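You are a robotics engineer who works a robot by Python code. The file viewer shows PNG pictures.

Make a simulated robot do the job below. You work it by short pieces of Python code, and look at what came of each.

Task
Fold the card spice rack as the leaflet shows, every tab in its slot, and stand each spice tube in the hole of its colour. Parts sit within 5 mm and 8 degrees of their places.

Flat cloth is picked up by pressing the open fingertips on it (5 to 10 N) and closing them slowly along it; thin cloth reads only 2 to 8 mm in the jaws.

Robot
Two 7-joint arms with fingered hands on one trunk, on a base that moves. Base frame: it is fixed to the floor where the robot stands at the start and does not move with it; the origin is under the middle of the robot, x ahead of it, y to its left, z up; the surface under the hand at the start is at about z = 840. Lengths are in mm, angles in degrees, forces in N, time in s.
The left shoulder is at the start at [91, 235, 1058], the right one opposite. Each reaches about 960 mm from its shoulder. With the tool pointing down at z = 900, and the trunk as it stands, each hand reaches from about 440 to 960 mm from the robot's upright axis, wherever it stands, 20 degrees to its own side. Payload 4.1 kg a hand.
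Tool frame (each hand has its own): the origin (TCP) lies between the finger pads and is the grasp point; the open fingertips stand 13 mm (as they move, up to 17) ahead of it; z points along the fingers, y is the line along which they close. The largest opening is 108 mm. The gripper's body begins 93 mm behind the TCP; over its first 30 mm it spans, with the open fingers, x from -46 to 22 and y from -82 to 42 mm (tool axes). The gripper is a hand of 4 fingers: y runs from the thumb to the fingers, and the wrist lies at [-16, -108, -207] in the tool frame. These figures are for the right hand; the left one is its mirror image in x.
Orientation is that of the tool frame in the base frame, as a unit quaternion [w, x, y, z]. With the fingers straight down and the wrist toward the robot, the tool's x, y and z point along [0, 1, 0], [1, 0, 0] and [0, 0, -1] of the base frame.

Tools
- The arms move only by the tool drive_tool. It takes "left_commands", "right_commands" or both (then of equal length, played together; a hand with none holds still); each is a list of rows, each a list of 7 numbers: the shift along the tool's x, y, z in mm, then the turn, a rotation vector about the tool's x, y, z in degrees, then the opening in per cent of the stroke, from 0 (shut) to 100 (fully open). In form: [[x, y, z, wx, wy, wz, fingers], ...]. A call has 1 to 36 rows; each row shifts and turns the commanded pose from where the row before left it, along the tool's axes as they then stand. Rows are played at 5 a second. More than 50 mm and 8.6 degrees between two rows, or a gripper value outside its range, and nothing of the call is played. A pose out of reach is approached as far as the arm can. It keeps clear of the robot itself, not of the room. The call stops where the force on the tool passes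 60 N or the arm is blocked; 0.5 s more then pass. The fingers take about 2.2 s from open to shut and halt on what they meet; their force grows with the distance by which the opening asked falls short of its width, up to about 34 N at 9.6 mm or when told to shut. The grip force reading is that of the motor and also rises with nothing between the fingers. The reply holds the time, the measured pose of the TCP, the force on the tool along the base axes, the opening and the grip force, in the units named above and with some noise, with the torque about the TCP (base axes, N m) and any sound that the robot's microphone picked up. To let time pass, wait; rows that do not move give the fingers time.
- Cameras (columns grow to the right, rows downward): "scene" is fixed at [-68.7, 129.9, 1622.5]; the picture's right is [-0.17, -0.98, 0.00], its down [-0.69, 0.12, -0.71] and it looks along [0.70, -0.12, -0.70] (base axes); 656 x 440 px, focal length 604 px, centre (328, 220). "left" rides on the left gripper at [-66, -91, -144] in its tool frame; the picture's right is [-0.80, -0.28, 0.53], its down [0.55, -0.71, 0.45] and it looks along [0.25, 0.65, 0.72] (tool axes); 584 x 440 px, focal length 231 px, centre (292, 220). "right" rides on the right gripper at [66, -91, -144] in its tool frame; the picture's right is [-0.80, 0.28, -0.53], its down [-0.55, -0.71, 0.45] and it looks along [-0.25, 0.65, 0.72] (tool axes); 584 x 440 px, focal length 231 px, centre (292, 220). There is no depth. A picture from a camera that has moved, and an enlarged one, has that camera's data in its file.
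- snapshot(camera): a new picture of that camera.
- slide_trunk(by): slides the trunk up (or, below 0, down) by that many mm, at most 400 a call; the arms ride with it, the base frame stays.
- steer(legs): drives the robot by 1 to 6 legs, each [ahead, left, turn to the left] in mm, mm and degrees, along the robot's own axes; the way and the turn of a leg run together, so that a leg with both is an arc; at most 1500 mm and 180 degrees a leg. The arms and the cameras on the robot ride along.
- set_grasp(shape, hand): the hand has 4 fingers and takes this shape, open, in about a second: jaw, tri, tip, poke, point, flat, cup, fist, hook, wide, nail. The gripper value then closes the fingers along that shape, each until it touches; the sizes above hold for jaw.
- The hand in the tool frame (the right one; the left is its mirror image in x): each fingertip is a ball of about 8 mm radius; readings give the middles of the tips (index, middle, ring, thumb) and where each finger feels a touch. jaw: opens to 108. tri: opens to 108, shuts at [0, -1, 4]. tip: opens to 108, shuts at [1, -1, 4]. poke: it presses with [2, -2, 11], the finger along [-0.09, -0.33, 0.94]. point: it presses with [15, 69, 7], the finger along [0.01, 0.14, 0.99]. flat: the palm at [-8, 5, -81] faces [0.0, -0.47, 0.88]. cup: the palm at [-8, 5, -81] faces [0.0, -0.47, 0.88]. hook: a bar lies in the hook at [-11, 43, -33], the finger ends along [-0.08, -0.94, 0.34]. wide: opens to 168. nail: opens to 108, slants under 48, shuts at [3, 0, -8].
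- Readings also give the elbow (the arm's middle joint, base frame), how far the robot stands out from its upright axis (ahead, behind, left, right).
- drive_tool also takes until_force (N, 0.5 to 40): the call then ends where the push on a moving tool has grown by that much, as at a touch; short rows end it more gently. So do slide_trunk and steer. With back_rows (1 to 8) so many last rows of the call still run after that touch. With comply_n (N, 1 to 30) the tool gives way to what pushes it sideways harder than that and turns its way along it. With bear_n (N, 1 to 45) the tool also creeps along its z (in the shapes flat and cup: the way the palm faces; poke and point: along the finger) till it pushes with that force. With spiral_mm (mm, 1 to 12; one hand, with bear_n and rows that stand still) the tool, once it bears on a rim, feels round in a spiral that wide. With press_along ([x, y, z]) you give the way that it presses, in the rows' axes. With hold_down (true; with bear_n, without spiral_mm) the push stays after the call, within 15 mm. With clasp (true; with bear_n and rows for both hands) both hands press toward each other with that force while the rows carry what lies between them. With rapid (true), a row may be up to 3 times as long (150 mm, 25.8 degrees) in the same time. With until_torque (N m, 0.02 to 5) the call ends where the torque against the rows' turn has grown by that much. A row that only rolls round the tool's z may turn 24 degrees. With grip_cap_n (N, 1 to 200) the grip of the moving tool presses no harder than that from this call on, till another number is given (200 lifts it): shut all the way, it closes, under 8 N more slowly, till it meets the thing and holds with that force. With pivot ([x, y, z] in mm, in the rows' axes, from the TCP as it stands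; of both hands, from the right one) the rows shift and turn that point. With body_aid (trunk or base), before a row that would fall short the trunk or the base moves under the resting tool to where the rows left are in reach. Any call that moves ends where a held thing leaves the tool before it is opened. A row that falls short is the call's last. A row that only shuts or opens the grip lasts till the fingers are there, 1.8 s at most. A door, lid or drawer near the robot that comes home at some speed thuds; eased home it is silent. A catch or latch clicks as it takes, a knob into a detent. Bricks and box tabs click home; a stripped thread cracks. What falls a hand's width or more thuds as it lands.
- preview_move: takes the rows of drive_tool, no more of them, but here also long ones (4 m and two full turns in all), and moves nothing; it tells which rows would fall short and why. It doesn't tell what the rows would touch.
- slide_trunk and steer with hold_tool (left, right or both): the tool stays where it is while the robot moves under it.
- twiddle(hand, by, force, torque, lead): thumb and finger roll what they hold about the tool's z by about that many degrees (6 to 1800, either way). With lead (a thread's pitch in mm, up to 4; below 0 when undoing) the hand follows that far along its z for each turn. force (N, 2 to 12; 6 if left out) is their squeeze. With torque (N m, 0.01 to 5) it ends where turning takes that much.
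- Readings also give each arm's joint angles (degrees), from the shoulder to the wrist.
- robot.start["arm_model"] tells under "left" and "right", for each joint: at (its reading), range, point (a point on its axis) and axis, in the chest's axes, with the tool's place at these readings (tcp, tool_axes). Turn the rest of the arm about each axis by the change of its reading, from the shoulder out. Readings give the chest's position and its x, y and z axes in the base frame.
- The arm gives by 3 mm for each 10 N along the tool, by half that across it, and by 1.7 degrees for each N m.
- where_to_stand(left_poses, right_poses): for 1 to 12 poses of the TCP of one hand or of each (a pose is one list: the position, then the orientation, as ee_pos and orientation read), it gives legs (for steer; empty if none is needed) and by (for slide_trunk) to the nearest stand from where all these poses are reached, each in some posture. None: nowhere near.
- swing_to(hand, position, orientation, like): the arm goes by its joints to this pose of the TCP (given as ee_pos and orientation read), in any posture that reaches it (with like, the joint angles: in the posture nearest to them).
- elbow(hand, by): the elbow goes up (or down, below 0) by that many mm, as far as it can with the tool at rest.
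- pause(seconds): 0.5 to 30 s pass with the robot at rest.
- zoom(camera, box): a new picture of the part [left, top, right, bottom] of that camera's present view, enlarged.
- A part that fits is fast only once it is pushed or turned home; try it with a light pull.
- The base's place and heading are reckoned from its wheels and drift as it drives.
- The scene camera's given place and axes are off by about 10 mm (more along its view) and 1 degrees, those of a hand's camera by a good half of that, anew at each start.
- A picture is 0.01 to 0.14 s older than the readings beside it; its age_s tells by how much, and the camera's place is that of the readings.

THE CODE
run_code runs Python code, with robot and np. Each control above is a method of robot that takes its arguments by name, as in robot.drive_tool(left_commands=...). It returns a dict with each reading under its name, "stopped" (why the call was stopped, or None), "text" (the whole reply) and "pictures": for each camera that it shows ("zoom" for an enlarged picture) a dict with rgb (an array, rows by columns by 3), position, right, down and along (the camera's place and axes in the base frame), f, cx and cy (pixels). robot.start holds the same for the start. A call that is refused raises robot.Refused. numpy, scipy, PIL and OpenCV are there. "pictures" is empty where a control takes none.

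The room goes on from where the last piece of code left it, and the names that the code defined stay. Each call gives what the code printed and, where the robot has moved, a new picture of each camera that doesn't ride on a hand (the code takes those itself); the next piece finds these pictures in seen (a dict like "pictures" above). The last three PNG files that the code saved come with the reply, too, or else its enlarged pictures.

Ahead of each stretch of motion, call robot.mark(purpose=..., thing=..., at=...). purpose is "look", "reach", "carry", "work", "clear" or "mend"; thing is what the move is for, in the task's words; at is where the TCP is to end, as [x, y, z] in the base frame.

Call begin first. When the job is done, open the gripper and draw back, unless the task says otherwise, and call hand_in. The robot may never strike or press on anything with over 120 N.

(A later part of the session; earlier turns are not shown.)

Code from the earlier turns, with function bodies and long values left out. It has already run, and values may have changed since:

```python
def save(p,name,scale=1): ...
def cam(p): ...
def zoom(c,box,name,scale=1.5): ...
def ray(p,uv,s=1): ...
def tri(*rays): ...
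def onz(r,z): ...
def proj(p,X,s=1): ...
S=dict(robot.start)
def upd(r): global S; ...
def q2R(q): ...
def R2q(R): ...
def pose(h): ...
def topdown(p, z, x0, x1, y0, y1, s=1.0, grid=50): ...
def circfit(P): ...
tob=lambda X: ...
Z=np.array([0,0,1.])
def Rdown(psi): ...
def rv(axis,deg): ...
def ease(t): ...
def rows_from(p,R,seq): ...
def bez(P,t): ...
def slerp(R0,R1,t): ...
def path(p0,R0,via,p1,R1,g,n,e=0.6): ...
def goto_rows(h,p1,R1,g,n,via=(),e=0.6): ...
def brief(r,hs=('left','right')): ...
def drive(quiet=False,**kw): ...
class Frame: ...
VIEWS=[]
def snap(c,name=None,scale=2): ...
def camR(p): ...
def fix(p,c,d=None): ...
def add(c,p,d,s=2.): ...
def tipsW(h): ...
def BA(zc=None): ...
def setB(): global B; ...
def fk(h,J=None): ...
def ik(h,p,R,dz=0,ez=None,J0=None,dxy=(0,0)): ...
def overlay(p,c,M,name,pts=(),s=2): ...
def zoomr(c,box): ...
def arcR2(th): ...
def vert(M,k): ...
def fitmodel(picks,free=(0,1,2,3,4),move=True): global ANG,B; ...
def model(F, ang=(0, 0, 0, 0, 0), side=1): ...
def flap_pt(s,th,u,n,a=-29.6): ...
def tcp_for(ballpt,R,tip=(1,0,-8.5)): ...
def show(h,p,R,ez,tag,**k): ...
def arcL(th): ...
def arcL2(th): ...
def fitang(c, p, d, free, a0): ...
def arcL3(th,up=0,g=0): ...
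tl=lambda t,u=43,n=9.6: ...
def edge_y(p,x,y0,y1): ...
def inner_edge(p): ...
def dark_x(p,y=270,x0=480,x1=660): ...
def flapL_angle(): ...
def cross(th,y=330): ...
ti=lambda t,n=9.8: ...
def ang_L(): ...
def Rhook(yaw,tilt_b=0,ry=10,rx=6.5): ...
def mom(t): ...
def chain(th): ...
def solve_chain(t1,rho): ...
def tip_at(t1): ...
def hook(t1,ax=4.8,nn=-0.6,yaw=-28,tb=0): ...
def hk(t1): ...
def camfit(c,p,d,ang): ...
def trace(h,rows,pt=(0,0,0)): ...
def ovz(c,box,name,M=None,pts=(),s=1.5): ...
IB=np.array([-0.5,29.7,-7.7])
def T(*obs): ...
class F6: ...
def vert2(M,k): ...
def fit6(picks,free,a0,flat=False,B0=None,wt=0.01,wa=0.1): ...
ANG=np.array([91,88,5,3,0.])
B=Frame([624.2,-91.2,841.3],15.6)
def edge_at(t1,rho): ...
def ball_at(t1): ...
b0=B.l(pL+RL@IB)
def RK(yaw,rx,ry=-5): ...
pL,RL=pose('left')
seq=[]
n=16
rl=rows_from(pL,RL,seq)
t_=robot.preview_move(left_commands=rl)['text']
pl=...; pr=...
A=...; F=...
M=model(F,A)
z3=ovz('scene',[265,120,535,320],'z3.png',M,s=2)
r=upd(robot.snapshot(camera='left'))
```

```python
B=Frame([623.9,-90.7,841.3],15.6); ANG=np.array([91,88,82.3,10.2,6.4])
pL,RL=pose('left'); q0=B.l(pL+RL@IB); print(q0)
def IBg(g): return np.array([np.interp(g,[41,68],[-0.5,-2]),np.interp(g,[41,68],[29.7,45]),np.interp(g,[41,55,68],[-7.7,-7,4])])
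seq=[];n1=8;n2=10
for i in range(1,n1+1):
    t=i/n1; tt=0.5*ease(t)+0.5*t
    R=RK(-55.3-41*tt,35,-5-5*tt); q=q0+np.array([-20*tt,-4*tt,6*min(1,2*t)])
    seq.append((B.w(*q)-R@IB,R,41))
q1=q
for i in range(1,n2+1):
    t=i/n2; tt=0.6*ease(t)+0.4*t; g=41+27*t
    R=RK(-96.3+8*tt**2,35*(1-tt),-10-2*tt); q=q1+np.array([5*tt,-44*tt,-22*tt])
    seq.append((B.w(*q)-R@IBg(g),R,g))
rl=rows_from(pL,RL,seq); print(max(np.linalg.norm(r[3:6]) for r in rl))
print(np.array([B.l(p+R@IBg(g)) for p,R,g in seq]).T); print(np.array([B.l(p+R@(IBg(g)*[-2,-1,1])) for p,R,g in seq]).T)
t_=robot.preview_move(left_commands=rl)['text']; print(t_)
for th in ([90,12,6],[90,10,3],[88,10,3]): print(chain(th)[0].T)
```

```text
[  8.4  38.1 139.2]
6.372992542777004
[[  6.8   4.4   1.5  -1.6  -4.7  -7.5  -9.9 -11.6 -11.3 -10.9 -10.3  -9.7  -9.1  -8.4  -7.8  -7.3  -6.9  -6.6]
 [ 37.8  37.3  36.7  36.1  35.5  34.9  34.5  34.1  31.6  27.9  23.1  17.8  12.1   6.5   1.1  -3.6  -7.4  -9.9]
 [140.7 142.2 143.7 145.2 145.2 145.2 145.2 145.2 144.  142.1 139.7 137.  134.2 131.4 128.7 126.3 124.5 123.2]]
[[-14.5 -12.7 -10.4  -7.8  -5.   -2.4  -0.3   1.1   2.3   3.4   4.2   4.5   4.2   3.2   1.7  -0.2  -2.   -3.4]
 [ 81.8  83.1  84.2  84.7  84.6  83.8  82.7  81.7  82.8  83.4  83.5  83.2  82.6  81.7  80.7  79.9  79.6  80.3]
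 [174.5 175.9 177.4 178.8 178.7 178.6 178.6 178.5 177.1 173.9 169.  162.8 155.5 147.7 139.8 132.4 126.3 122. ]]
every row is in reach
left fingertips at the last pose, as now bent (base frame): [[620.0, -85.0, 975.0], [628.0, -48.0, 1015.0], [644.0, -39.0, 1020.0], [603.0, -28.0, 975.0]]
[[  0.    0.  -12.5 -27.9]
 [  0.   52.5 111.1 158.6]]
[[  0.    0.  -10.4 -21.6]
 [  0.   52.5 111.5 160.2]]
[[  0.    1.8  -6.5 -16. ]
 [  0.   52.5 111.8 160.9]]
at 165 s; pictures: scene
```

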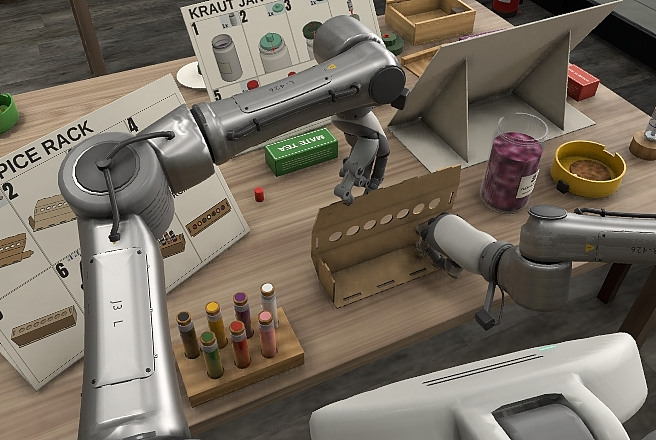

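```python
for i in range(3):
    p,R,g=seq[i]; seq[i]=(p+Z*[2.5,3,1.5][i],R,g)
rl=rows_from(pL,RL,seq)
robot.mark(purpose='work',thing='back wall of the card rack: fold it upright',at=seq[-1][0].tolist())
r=drive(left_commands=rl)
print([B.l(t) for t in tipsW('left')],r['right_ft_force'],r['left_elbow'])
A=np.array([91,88,90,12,4.])
z3=ovz('scene',[265,120,535,320],'z3.png',model(B,A),s=2)
pl=snap('left'); overlay(pl,'left',model(B,A,-1),'l.png')
pr=snap('right'); overlay(pr,'right',model(B,A),'r.png')
```

```text
t 168.8 stopped: None
  left [609.2, -57.9, 967.6] [0.014, 0.983, 0.149, -0.102] F [1.0, 0.8, -0.5] T [0.02, -0.01, 0.06] w 80.6 g 0.1 tips [[0.5, 47.3, 4.0], [9.6, -3.3, -50.5], [26.4, -8.3, -59.4], [4.7, -45.2, 3.9]] J [83.8, 38.5, -56.1, 97.4, 100.7, -67.8, 6.3]
  > left_touch [[-6.1, 46.6, 8.3], None, None, None]
  > right_still pressing with 23
  > right_touch [[5.2, 2.8, 10.4], None, None, None]
  > left joints allow a turn about the tool's z of [80.0, -180.0]
[array([ -4.3, -11.7, 122.1]), array([ 14.3,  39.3, 173.8]), array([ 32.4,  44.8, 179.1]), array([ -2.8,  80.8, 121.6])] [3.5, 1.7, 24.2] [458.7, 348.7, 1086.8]
at 169 s; pictures: scene, z3.png, l.png, r.png
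```

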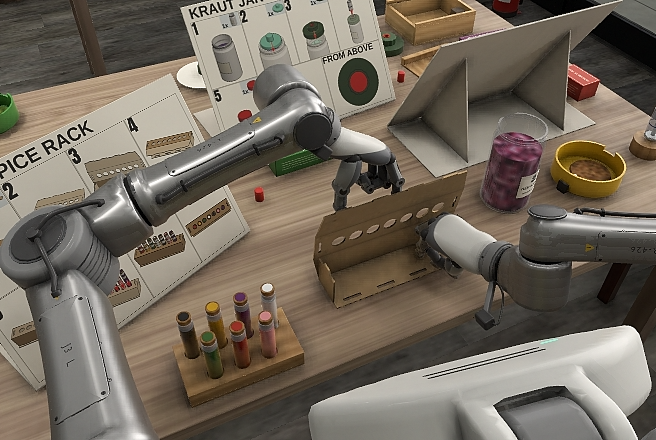

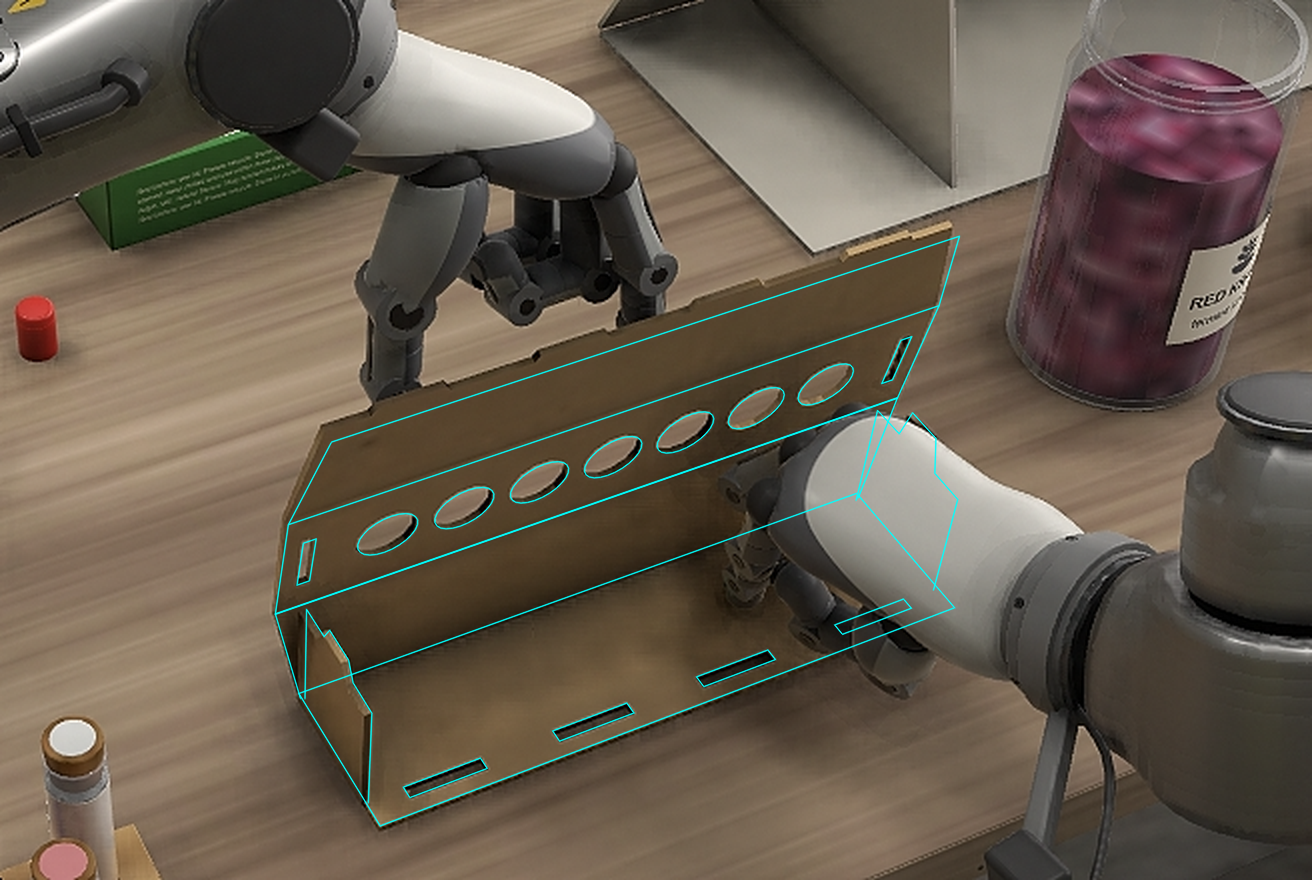

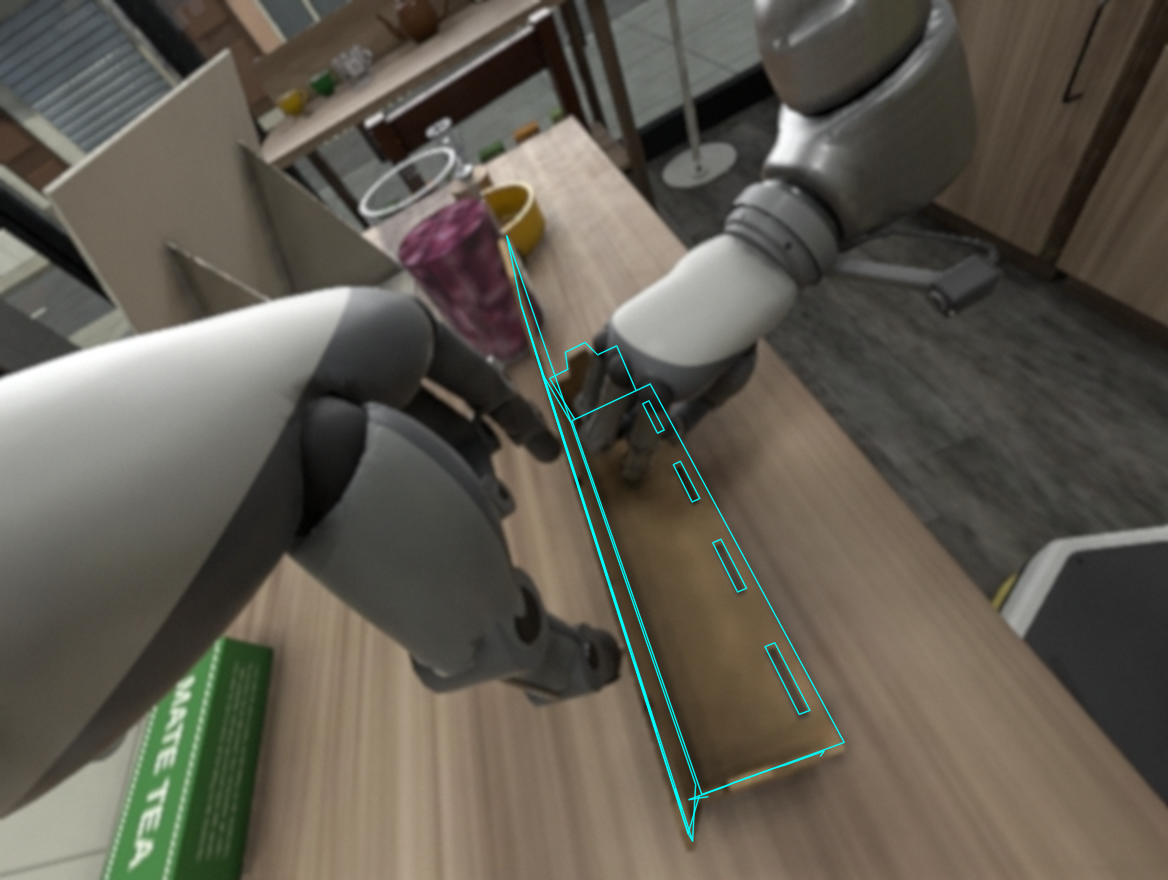

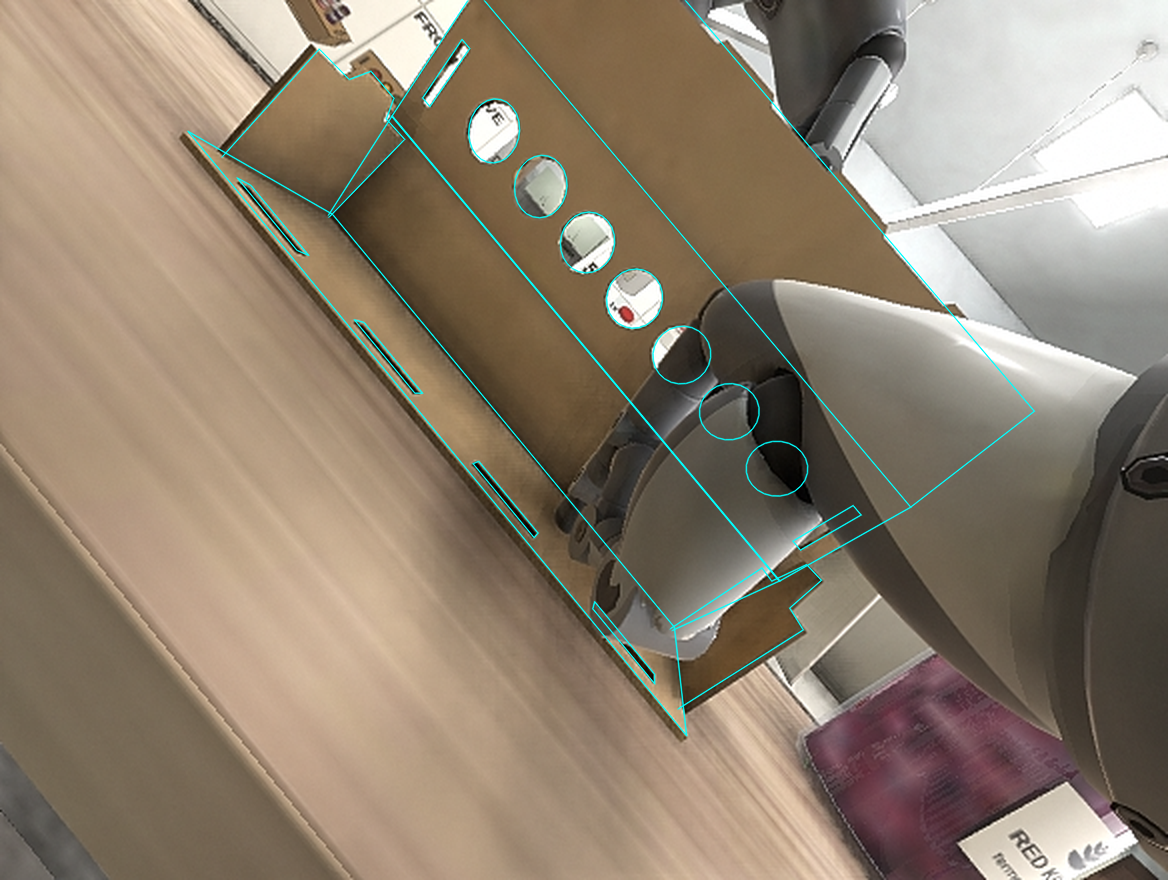

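```python
lv=[p for c,p in VIEWS if c=='left']
for p in lv[-4:]: print(np.round(p['position'],1))
pl165=[p for p in lv if abs(p['position'][2]-max(q['position'][2] for q in lv[-4:]))<2][-1]
qs=fix(z3,'scene'); ql=fix(pl165,'left')
for nm,a,b in[('mid knuckle',(797,447),(690,262)),('idx knuckle',(768,497),(706,303)),('ring knuckle',(852,420),(697,212)),('mid PIP',(738,486),(630,297))]:
    X,e=T((qs,a),(ql,b)); x=B.l(X); print(nm,x,e,'phi at contact (r=13)',np.degrees(np.arctan2(-x[0],x[2]-53)-np.arcsin(14.5/np.hypot(x[0],x[2]-53))).round(1))
```

```text
[ 700.4  -50.6 1035.6]
[ 675.9  -56.5 1110.9]
[ 575.   -73.9 1168.3]
[ 548.6   21.1 1124. ]
mid knuckle [-49.6 -51.1 103.4] [0.5, 0.5] phi at contact (r=13) 32.7
idx knuckle [-58.  -35.1  92.2] [0.5, 0.5] phi at contact (r=13) 44.0
ring knuckle [-51.9 -71.3 110.5] [0.1, 0.1] phi at contact (r=13) 31.3
mid PIP [-17.2 -51.6  53.6] [0.2, 0.2] phi at contact (r=13) 30.7
at 169 s; pictures: none, as the robot has not moved
```

```python
p0,R0=pose('right'); ball=tipsW('right')[0]; print(B.l(ball),S['right_joint angles'])
am=robot.start['arm_model']['right']; print([j['range'] for j in am['joints']] if 'joints' in am else am)
seq=[]
for i in range(1,6):
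    Q=rv(B.b,-11*ease(i/5)); seq.append((ball+Q@(p0-ball)-B.a*1.4*ease(i/5),Q@R0,100))
rr=rows_from(p0,R0,seq); print(np.array(rr)); print(robot.preview_move(right_commands=rr)['text'])
X,e=T((fix(z3,'scene'),(903,672)),(fix(pr,'right'),(690,640))); print(B.l(X),e)
X,e=T((fix(z3,'scene'),(812,636)),(fix(pr,'right'),(610,585))); print(B.l(X),e)
z4=ovz('scene',[420,230,520,310],'z4.png',None,pts=[p0+R0@np.array(v) for v in([5.4,-4.3,-43.6],)],s=1.5)
```

```text
[-28.9 -55.3   7.7] [63.6, 74.0, -67.7, 128.7, -164.9, 39.4, -114.3]
{'at': [81.55, 63.29, -37.51, 109.52, -105.73, 102.53, -122.78], 'range': [[-66.0, 170.0], [-23.0, 147.0], [-147.0, 147.0], [2.0, 144.0], [-164.0, 164.0], [-115.0, 115.0], [-172.0, 172.0]], 'point': [[65.6, -165.8, 0.6], [87.1, -234.0, 18.4], [165.8, -316.5, 32.0], [366.8, -489.6, 81.5], [423.3, -417.8, 143.1], [444.3, -198.3, 220.7], [477.7, -198.2, 177.0]], 'axis': [[-0.0012, -0.9554, 0.2953], [-0.1429, -0.2921, -0.9456], [0.6854, -0.7185, 0.1184], [-0.4794, -0.3228, 0.8161], [0.2876, 0.8207, 0.4936], [-0.6682, 0.5412, -0.5105], [0.6074, 0.0005, -0.7944]], 'slides': [False, False, False, False, False, False, False], 'tcp': [554.0, -181.9, 14.5], 'tool_axes': [[-0.0005, 1.0, 0.0003], [1.0, 0.0005, 0.007], [0.007, 0.0003, -1.0]]}
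[[  0.1  -0.2  -0.1  -1.1  -0.4  -0.  100. ]
 [  0.2  -0.4  -0.2  -2.5  -1.   -0.  100. ]
 [  0.2  -0.5  -0.2  -3.   -1.2  -0.  100. ]
 [  0.2  -0.4  -0.2  -2.5  -1.   -0.  100. ]
 [  0.1  -0.2  -0.1  -1.1  -0.4  -0.  100. ]]
every row is in reach
right fingertips at the last pose, as now bent (base frame): [[608.0, -153.0, 837.0], [574.0, -176.0, 874.0], [574.0, -194.0, 883.0], [571.0, -162.0, 865.0]]
[-109.1  -76.1   31.8] [6.1, 6.1]
[-61.4 -69.8   8.7] [6.1, 6.1]
at 169 s; pictures: scene, z4.png
```

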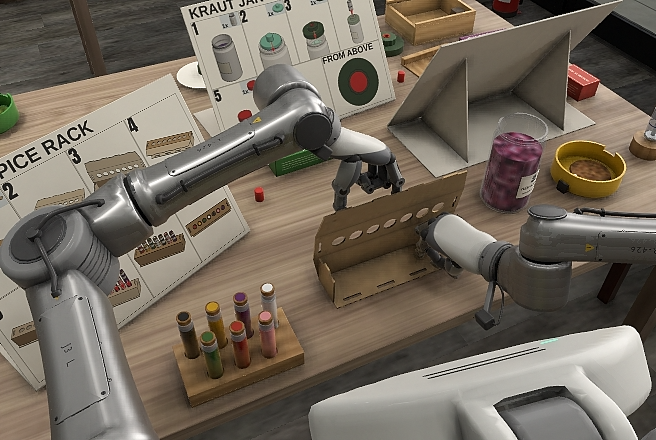

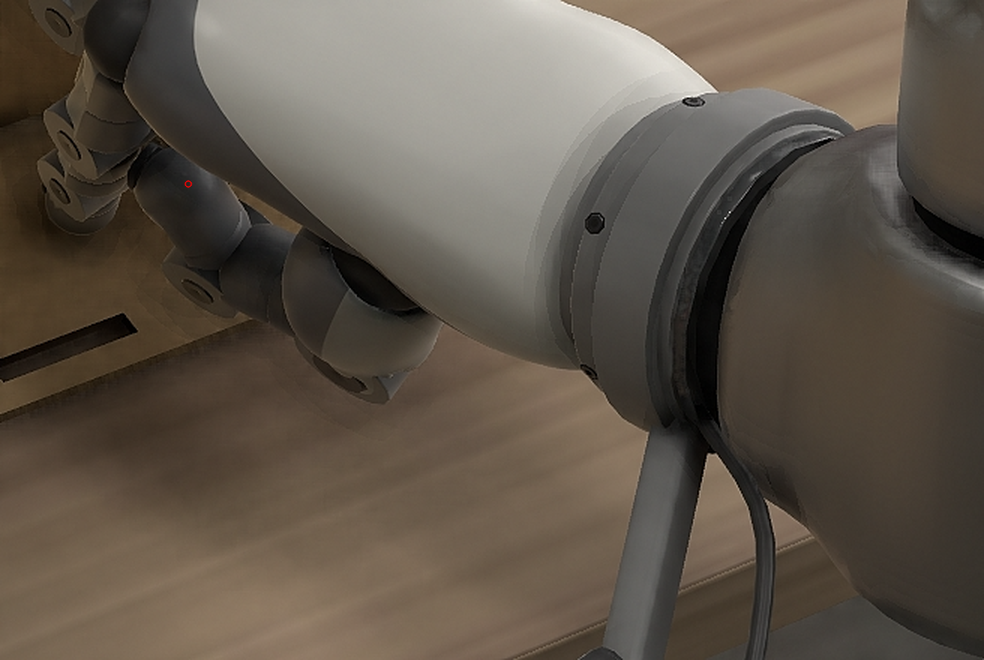

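```python
z5=ovz('right',[260,230,380,340],'z5.png',None,s=2)
for a,b in[((196,293),(580,533)),((345,379),(607,582))]:
    X,e=T((fix(z4,'scene'),np.array(a)*2/1.5),(fix(pr,'right'),b)); print(B.l(X),e,R0.T@(X-p0))
```

```text
[-69.8 -54.4  17.4] [0.1, 0.1] [ 12.8 -23.9 -28.6]
[-108.5  -61.9   27.2] [0.6, 0.6] [ 15.4 -50.3 -59.4]
at 169 s; pictures: z5.png
```

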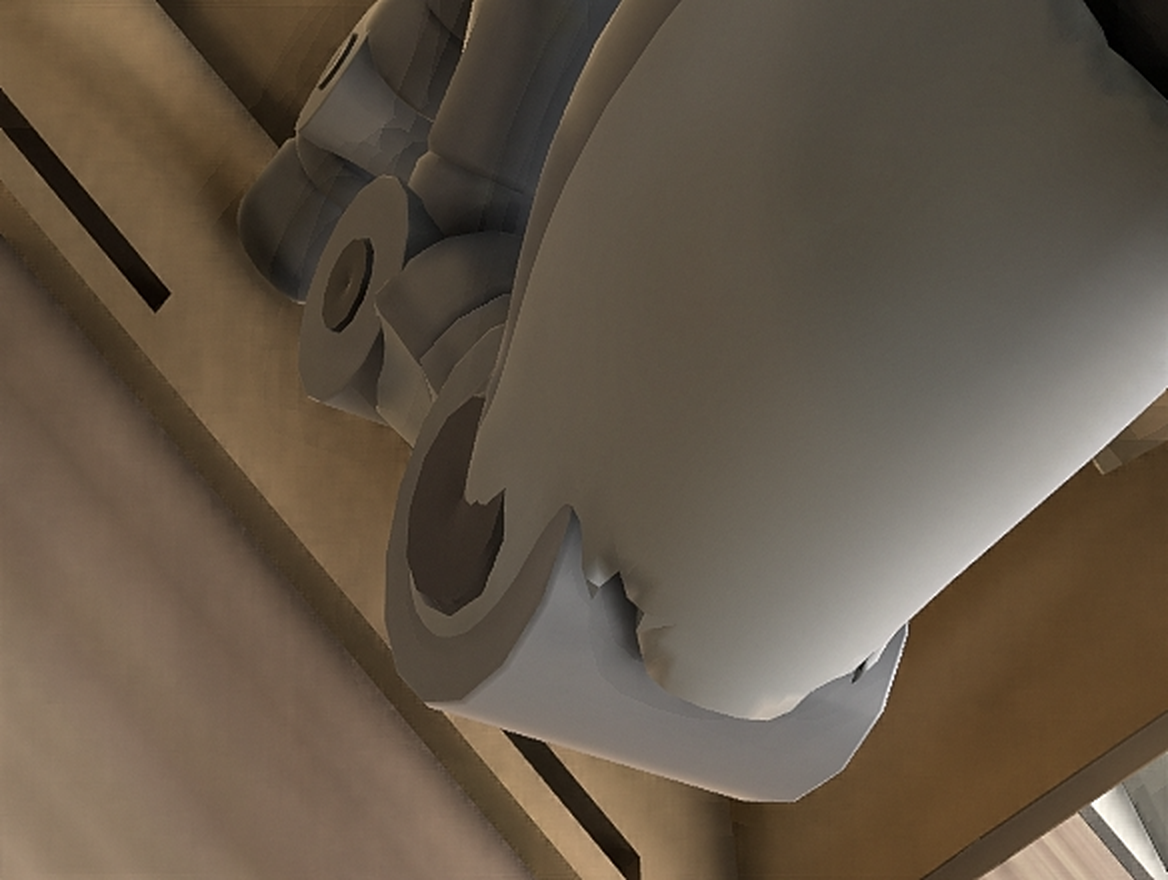

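```python
p0,R0=pose('right'); ball=tipsW('right')[0]
seq=[]
for i in range(1,5):
    Q=rv(B.b,-6.5*ease(i/4)); seq.append((ball+Q@(p0-ball)-B.a*0.8*ease(i/4),Q@R0,100))
rr=rows_from(p0,R0,seq); dn=(seq[1][1].T@(-Z)).tolist()
robot.mark(purpose='work',thing='floor of the card rack: hold it down',at=seq[-1][0].tolist())
r=drive(right_commands=rr,bear_n=19,hold_down=True,press_along=dn)
print([B.l(t) for t in tipsW('right')])
# left: both balls on the top panel
MID=np.array([2.6,1.0,4.0])
def top_c(phi,u,th1=90.):
    f=np.radians(phi); h=np.array([52.5*np.cos(np.radians(th1)),0.5+52.5*np.sin(np.radians(th1))])
    return h+u*np.array([-np.sin(f),np.cos(f)])+9.3*np.array([np.cos(f),np.sin(f)])
pL,RL=pose('left'); m0=B.l(pL+RL@MID); print(m0,top_c(12,70))
RT=RK(-87.4,0,-12); print([B.l(B.w(0,0,0)+RT@np.array(t)) for t in([0.5,47.3,4],[4.7,-45.2,3.9])])
seq=[];n=12
for i in range(1,n+1):
    t=0.5*ease(i/n)+0.5*i/n
    phi=np.interp(t,[0,0.45,1],[12,16,37]); u=np.interp(t,[0,0.45,1],[69,53,50])
    c=top_c(phi,u); seq.append((B.w(c[0],m0[1]+(31.2-m0[1])*min(1,2*t),c[1])-RT@MID,slerp(RL,RT,min(1,2*t)),68))
rl=rows_from(pL,RL,seq); print(trace('left',rl,MID)[:,:3].T)
robot.mark(purpose='work',thing='top of the card rack: fold it down',at=seq[-1][0].tolist())
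r=drive(left_commands=rl+[[0]*6+[68]]*2)
print([B.l(t) for t in tipsW('left')],r['right_ft_force'],r['left_elbow'])
A=np.array([91,88,90,37,0.])
z3=ovz('scene',[265,120,535,320],'z3.png',model(B,A),s=2)
pl=snap('left'); overlay(pl,'left',model(B,A,-1),'l.png')
pr=snap('right'); overlay(pr,'right',model(B,A),'r.png')
```

```text
t 170.4 stopped: None
  right [608.0, -153.8, 849.8] [0.266, 0.412, 0.838, 0.241] F [3.3, 1.9, 16.7] T [0.05, -0.04, -0.01] w 0.0 g 0.2 tips [[2.6, -2.0, 2.9], [-9.1, -3.6, -50.9], [-27.1, -8.2, -60.3], [5.4, -4.3, -43.6]] J [38.8, 67.4, -42.0, 128.4, -164.7, 38.1, -131.8]
  > left_touch [[-6.7, 44.3, 6.3], None, None, None]
  > right_still pressing with 19
  > right_touch [[3.4, -4.2, 5.4], None, None, None]
  > right joints allow a turn about the tool's z of [20.0, -110.0]
[array([-32.4, -54.8,   4.5]), array([-66.3, -66.5,  46.3]), array([-70.7, -85. ,  54.9]), array([-66. , -53.3,  36.9])]
[ -3.7  35.  121.5] [ -5.5 123.4]
[array([  1.8, -47.3,  -4. ]), array([ 1.7, 45.3, -4.8])]
[[ -5.4  -5.6  -5.7  -5.8  -5.7  -7.4 -10.8 -14.  -16.9 -19.3 -21.2 -22.7]
 [ 34.6  34.1  33.5  32.8  32.   31.2  31.2  31.2  31.2  31.2  31.2  31.2]
 [120.6 118.1 115.2 111.9 108.4 106.  104.9 103.5 102.1 100.8  99.5  98.5]]
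t 173.7 stopped: None
  left [592.9, -64.6, 945.1] [0.021, 0.982, 0.16, -0.101] F [2.5, 1.9, 1.7] T [-0.04, -0.03, 0.12] w 71.3 g 0.8 tips [[1.0, 41.1, 4.3], [9.0, -4.4, -54.1], [26.8, -7.0, -63.4], [5.0, -41.9, 3.3]] J [80.9, 38.7, -57.9, 102.4, 96.1, -64.2, 10.9]
  > left_mean force [2.72, 2.08, 2.06]
  > left_touch [[-2.0, 43.6, 12.7], None, None, None]
  > right_mean force [-3.8, 1.0, 17.0]
  > right_still pressing with 19
  > right_touch [[5.1, -3.1, 8.1], None, None, None]
  > left joints allow a turn about the tool's z of [90.0, -190.0]
[array([-20.6,  -7.6,  99.8]), array([ -3.2,  39.4, 154.9]), array([ 15.9,  43. , 160.3]), array([-20.8,  75.5,  99.2])] [-4.5, 1.3, 17.4] [454.1, 356.1, 1074.1]
at 174 s; pictures: scene, z3.png, l.png, r.png
```

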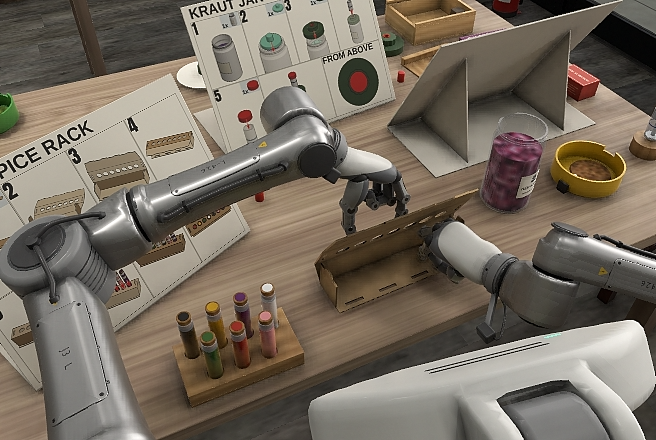

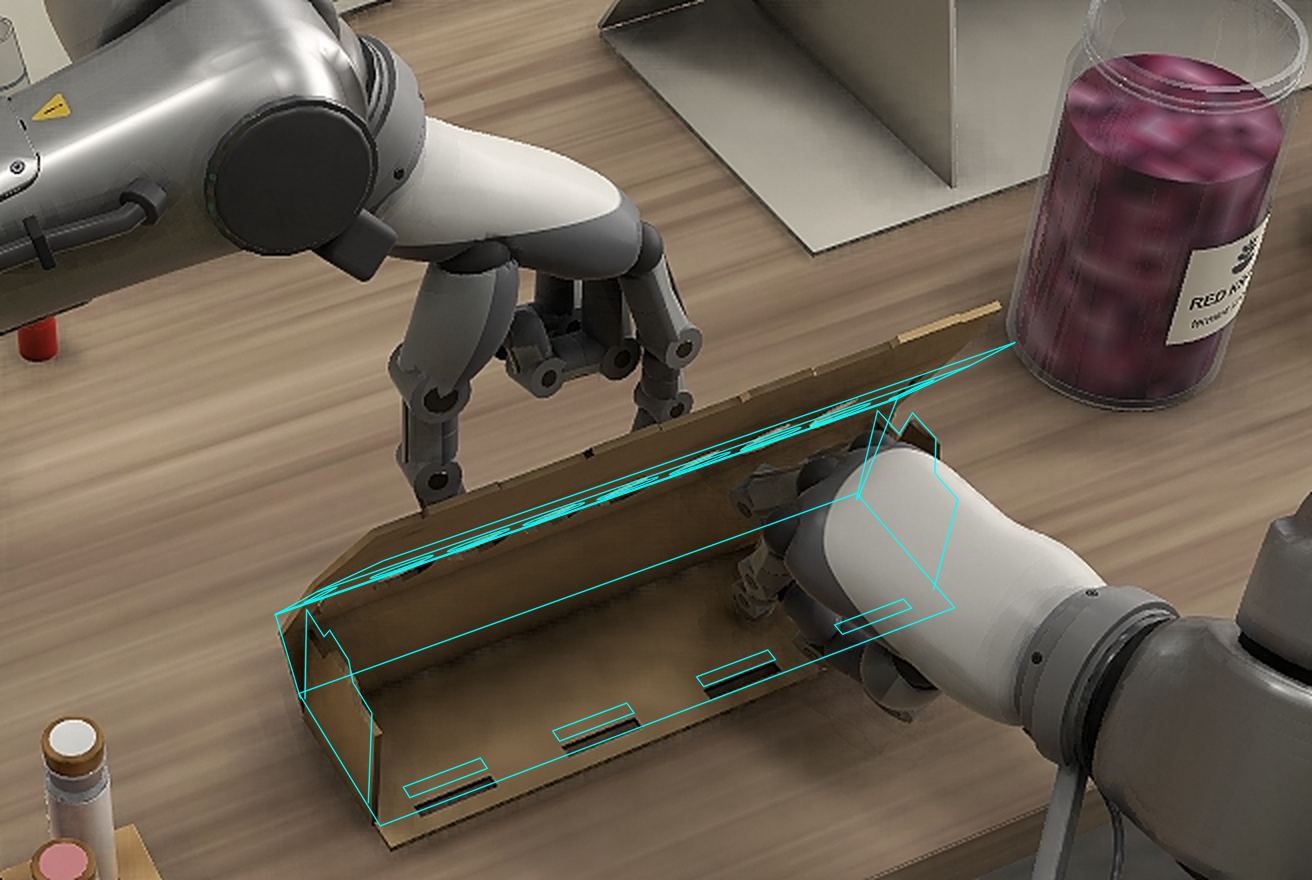

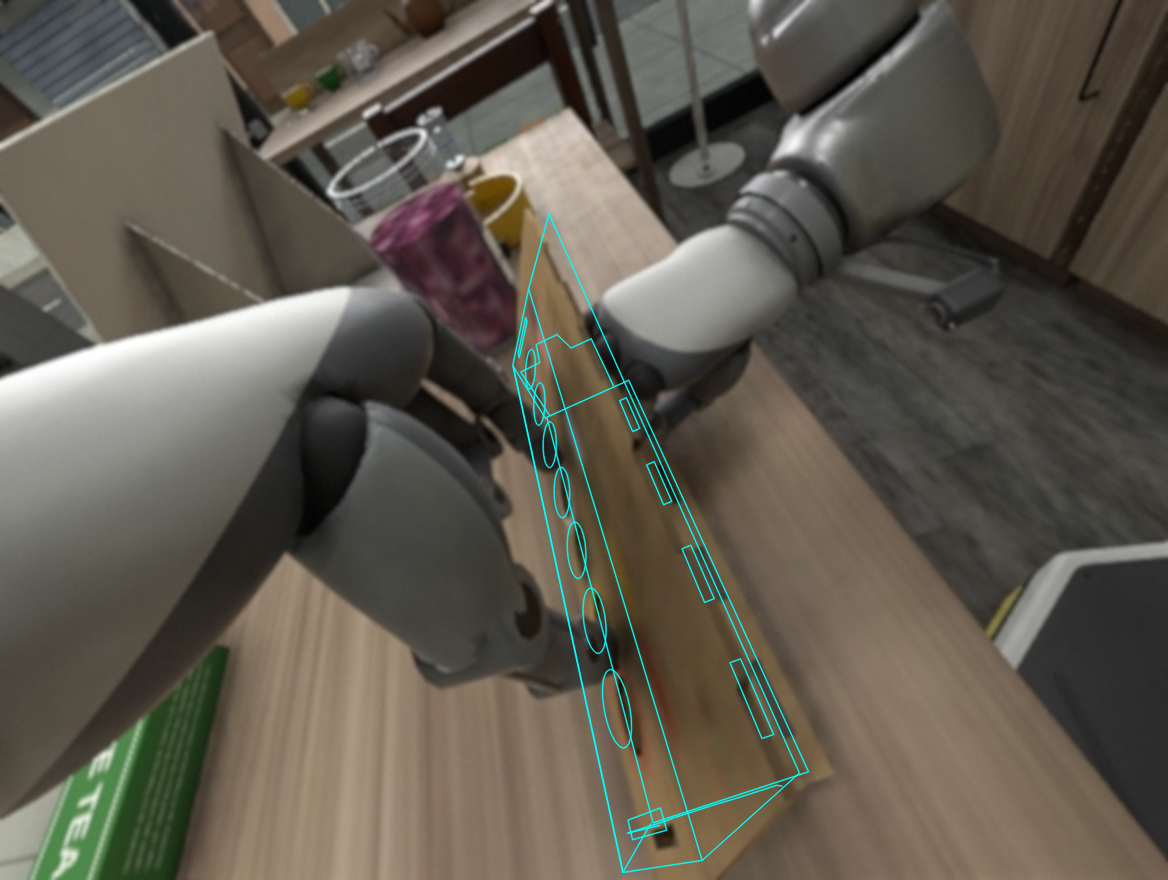

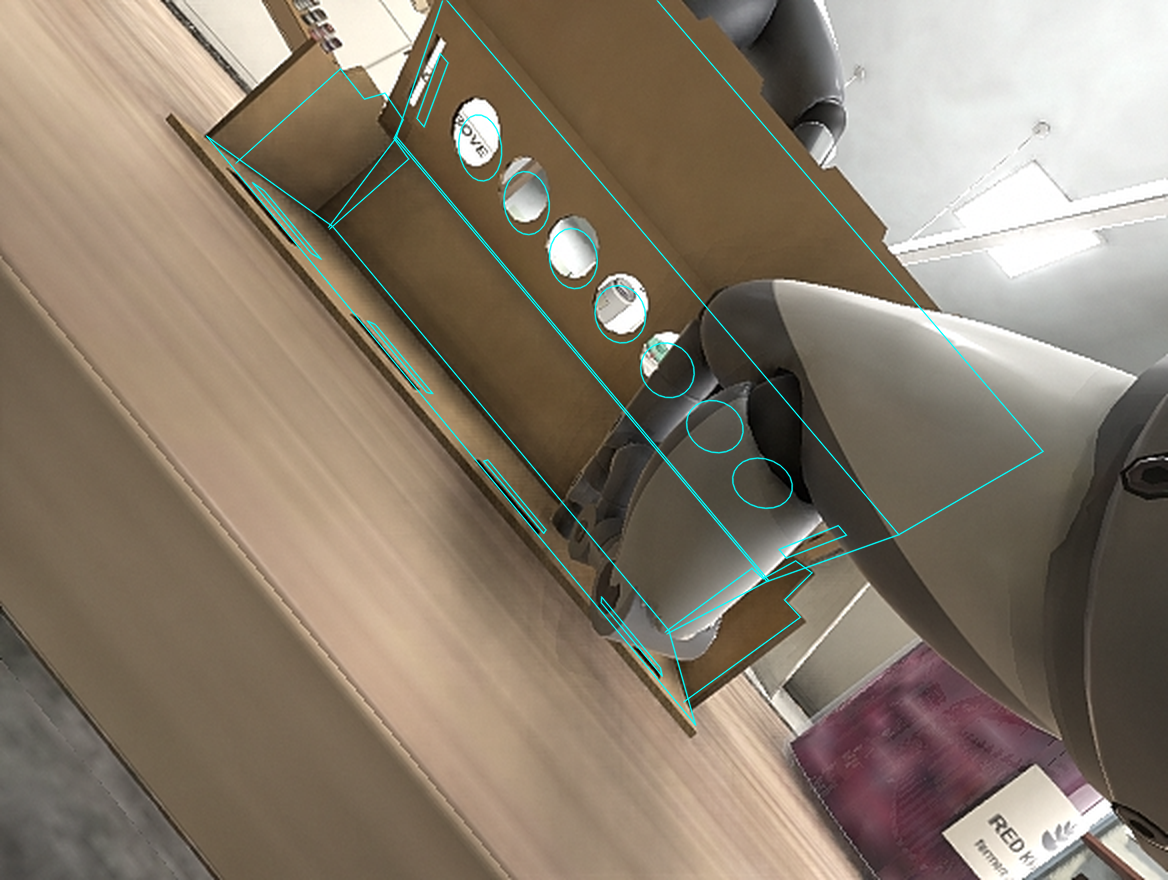

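```python
F,A=fit6([('scene',z3,{'FL':(393,847),'FEr':(1001,308),'s00':(415,808),'s02':(497,784),'s10':(562,747),'s12':(641,724),'s20':(704,689),'s22':(781,667)}),
     ('right',pr,{'H0':(476,130),'H1':(524,188),'H2':(573,246),'H3':(621,304),'FL':(173,114),'FR':(697,728)}),
     ('left',pl,{'oFEl':(832,775),'oFEr':(527,207)})],(2,3,4),[91,88,90,28,0],flat=True,wa=0.1)
M=model(F,A); print([F.l(X) for X in M['front']],[F.l(t) for t in tipsW('left')],[F.l(t) for t in tipsW('right')])
z3=ovz('scene',[265,120,535,320],'z3.png',M,s=2)
overlay(pr,'right',M,'r.png')
z4=ovz('left',[270,350,390,440],'z4.png',model(F,A,-1),s=2)
```

```text
O [617.5 -89.4 841.3] psi,pitch,roll [18.3  0.  -0.2] ang [91.  88.  93.  24.4  5.5] res [ 0.8  0.9  0.6  1.6  0.4  0.5  0.8  1.1  0.1 -0.2  0.6  0.4 -0.5 -1.1 -0.3 -0.5 -0.7 -1.3 -0.  -0.6 -0.  -0.3  0.1 -0.2  0.2  0.1 -0.1 -1.4 -3.1 -0.5  0.9  1.1]
[array([-31.6, 135.3, 105.3]), array([-58.7, 125.4, 147.2]), array([ -58.7, -125.4,  147.2]), array([ -31.6, -135.3,  105.3])] [array([-15.2, -10.2,  99.7]), array([  4.3,  35.7, 154.9]), array([ 23.7,  38.4, 160.4]), array([-11.5,  72.8,  99.4])] [array([-32.3, -56.6,   7.4]), array([-66. , -67.2,  49.1]), array([-71.2, -85.5,  57.6]), array([-65.1, -54. ,  39.7])]
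at 174 s; pictures: z3.png, r.png, z4.png
```

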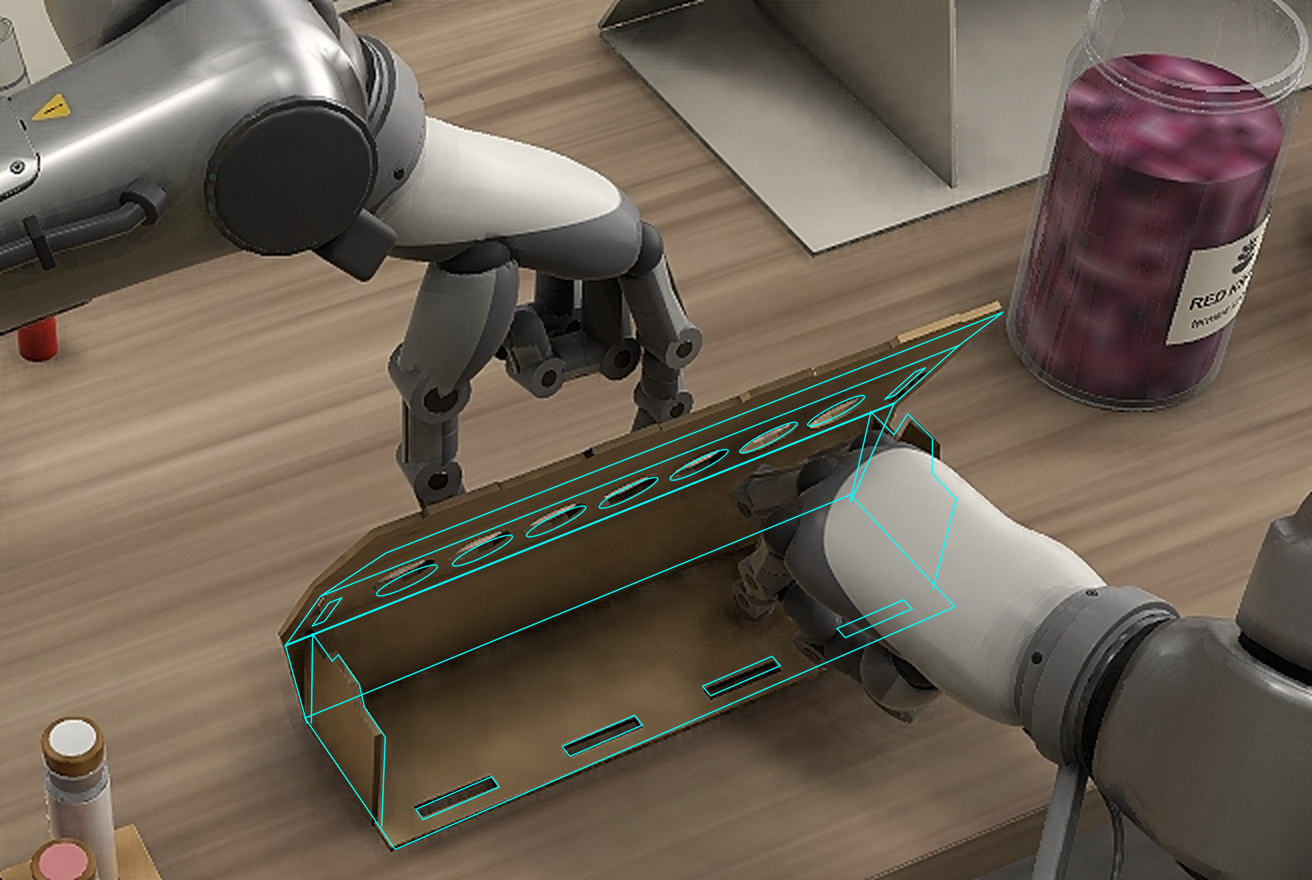

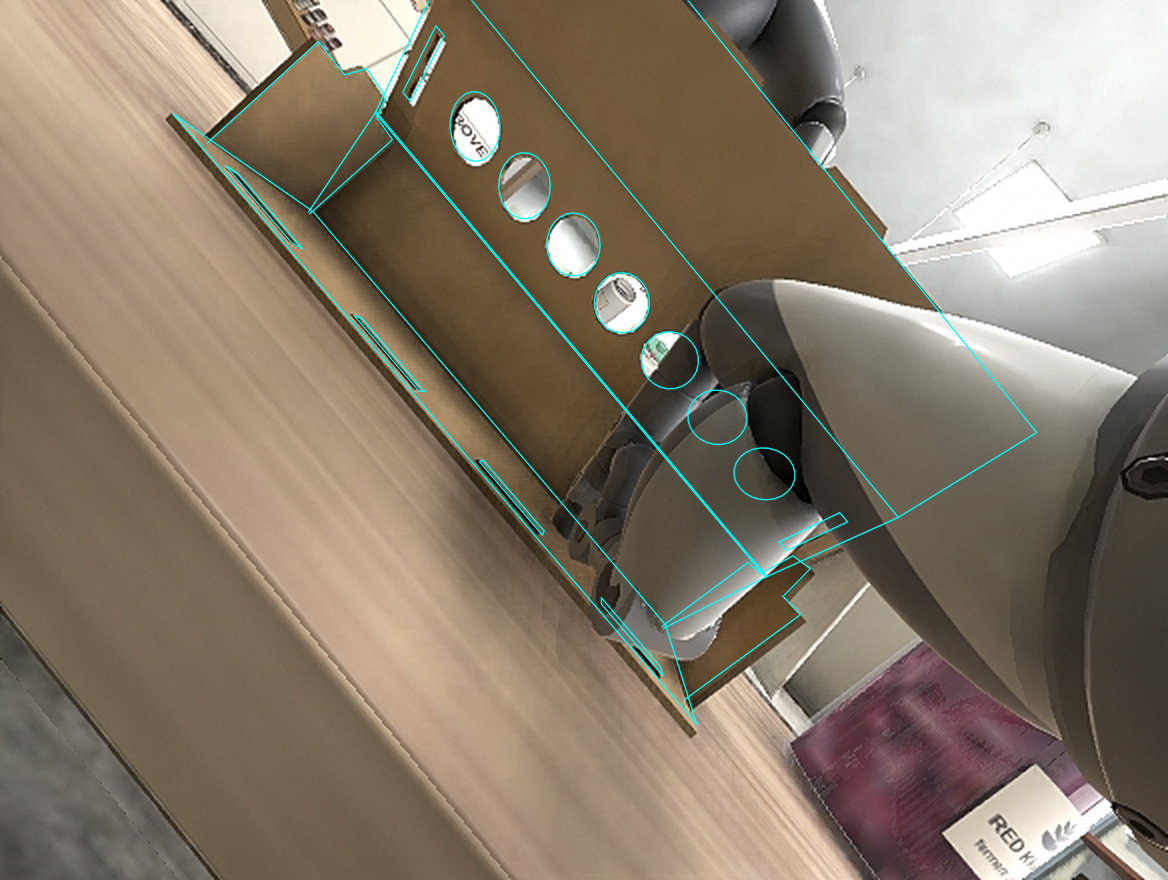

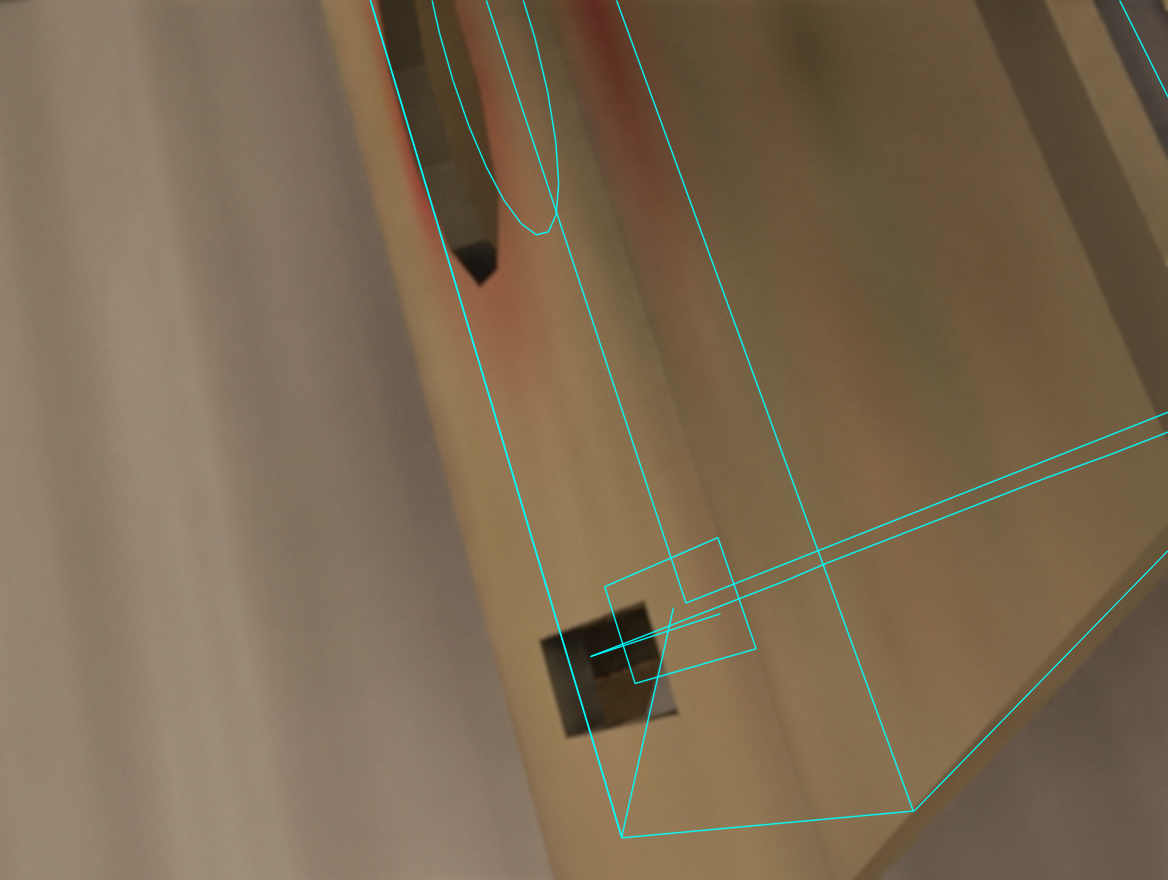

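```python
z4=ovz('left',[235,195,305,250],'z4.png',None,pts=[tipsW('left')[0]],s=1.5)
z5=ovz('left',[250,295,330,355],'z5.png',None,pts=[tipsW('left')[3]],s=1.5)
z6=ovz('right',[180,20,300,110],'z6.png',None,s=1.5)
print(S['left_touch'])
```

```text
[[-2.0, 43.6, 12.7], None, None, None]
at 174 s; pictures: z4.png, z5.png, z6.png
```

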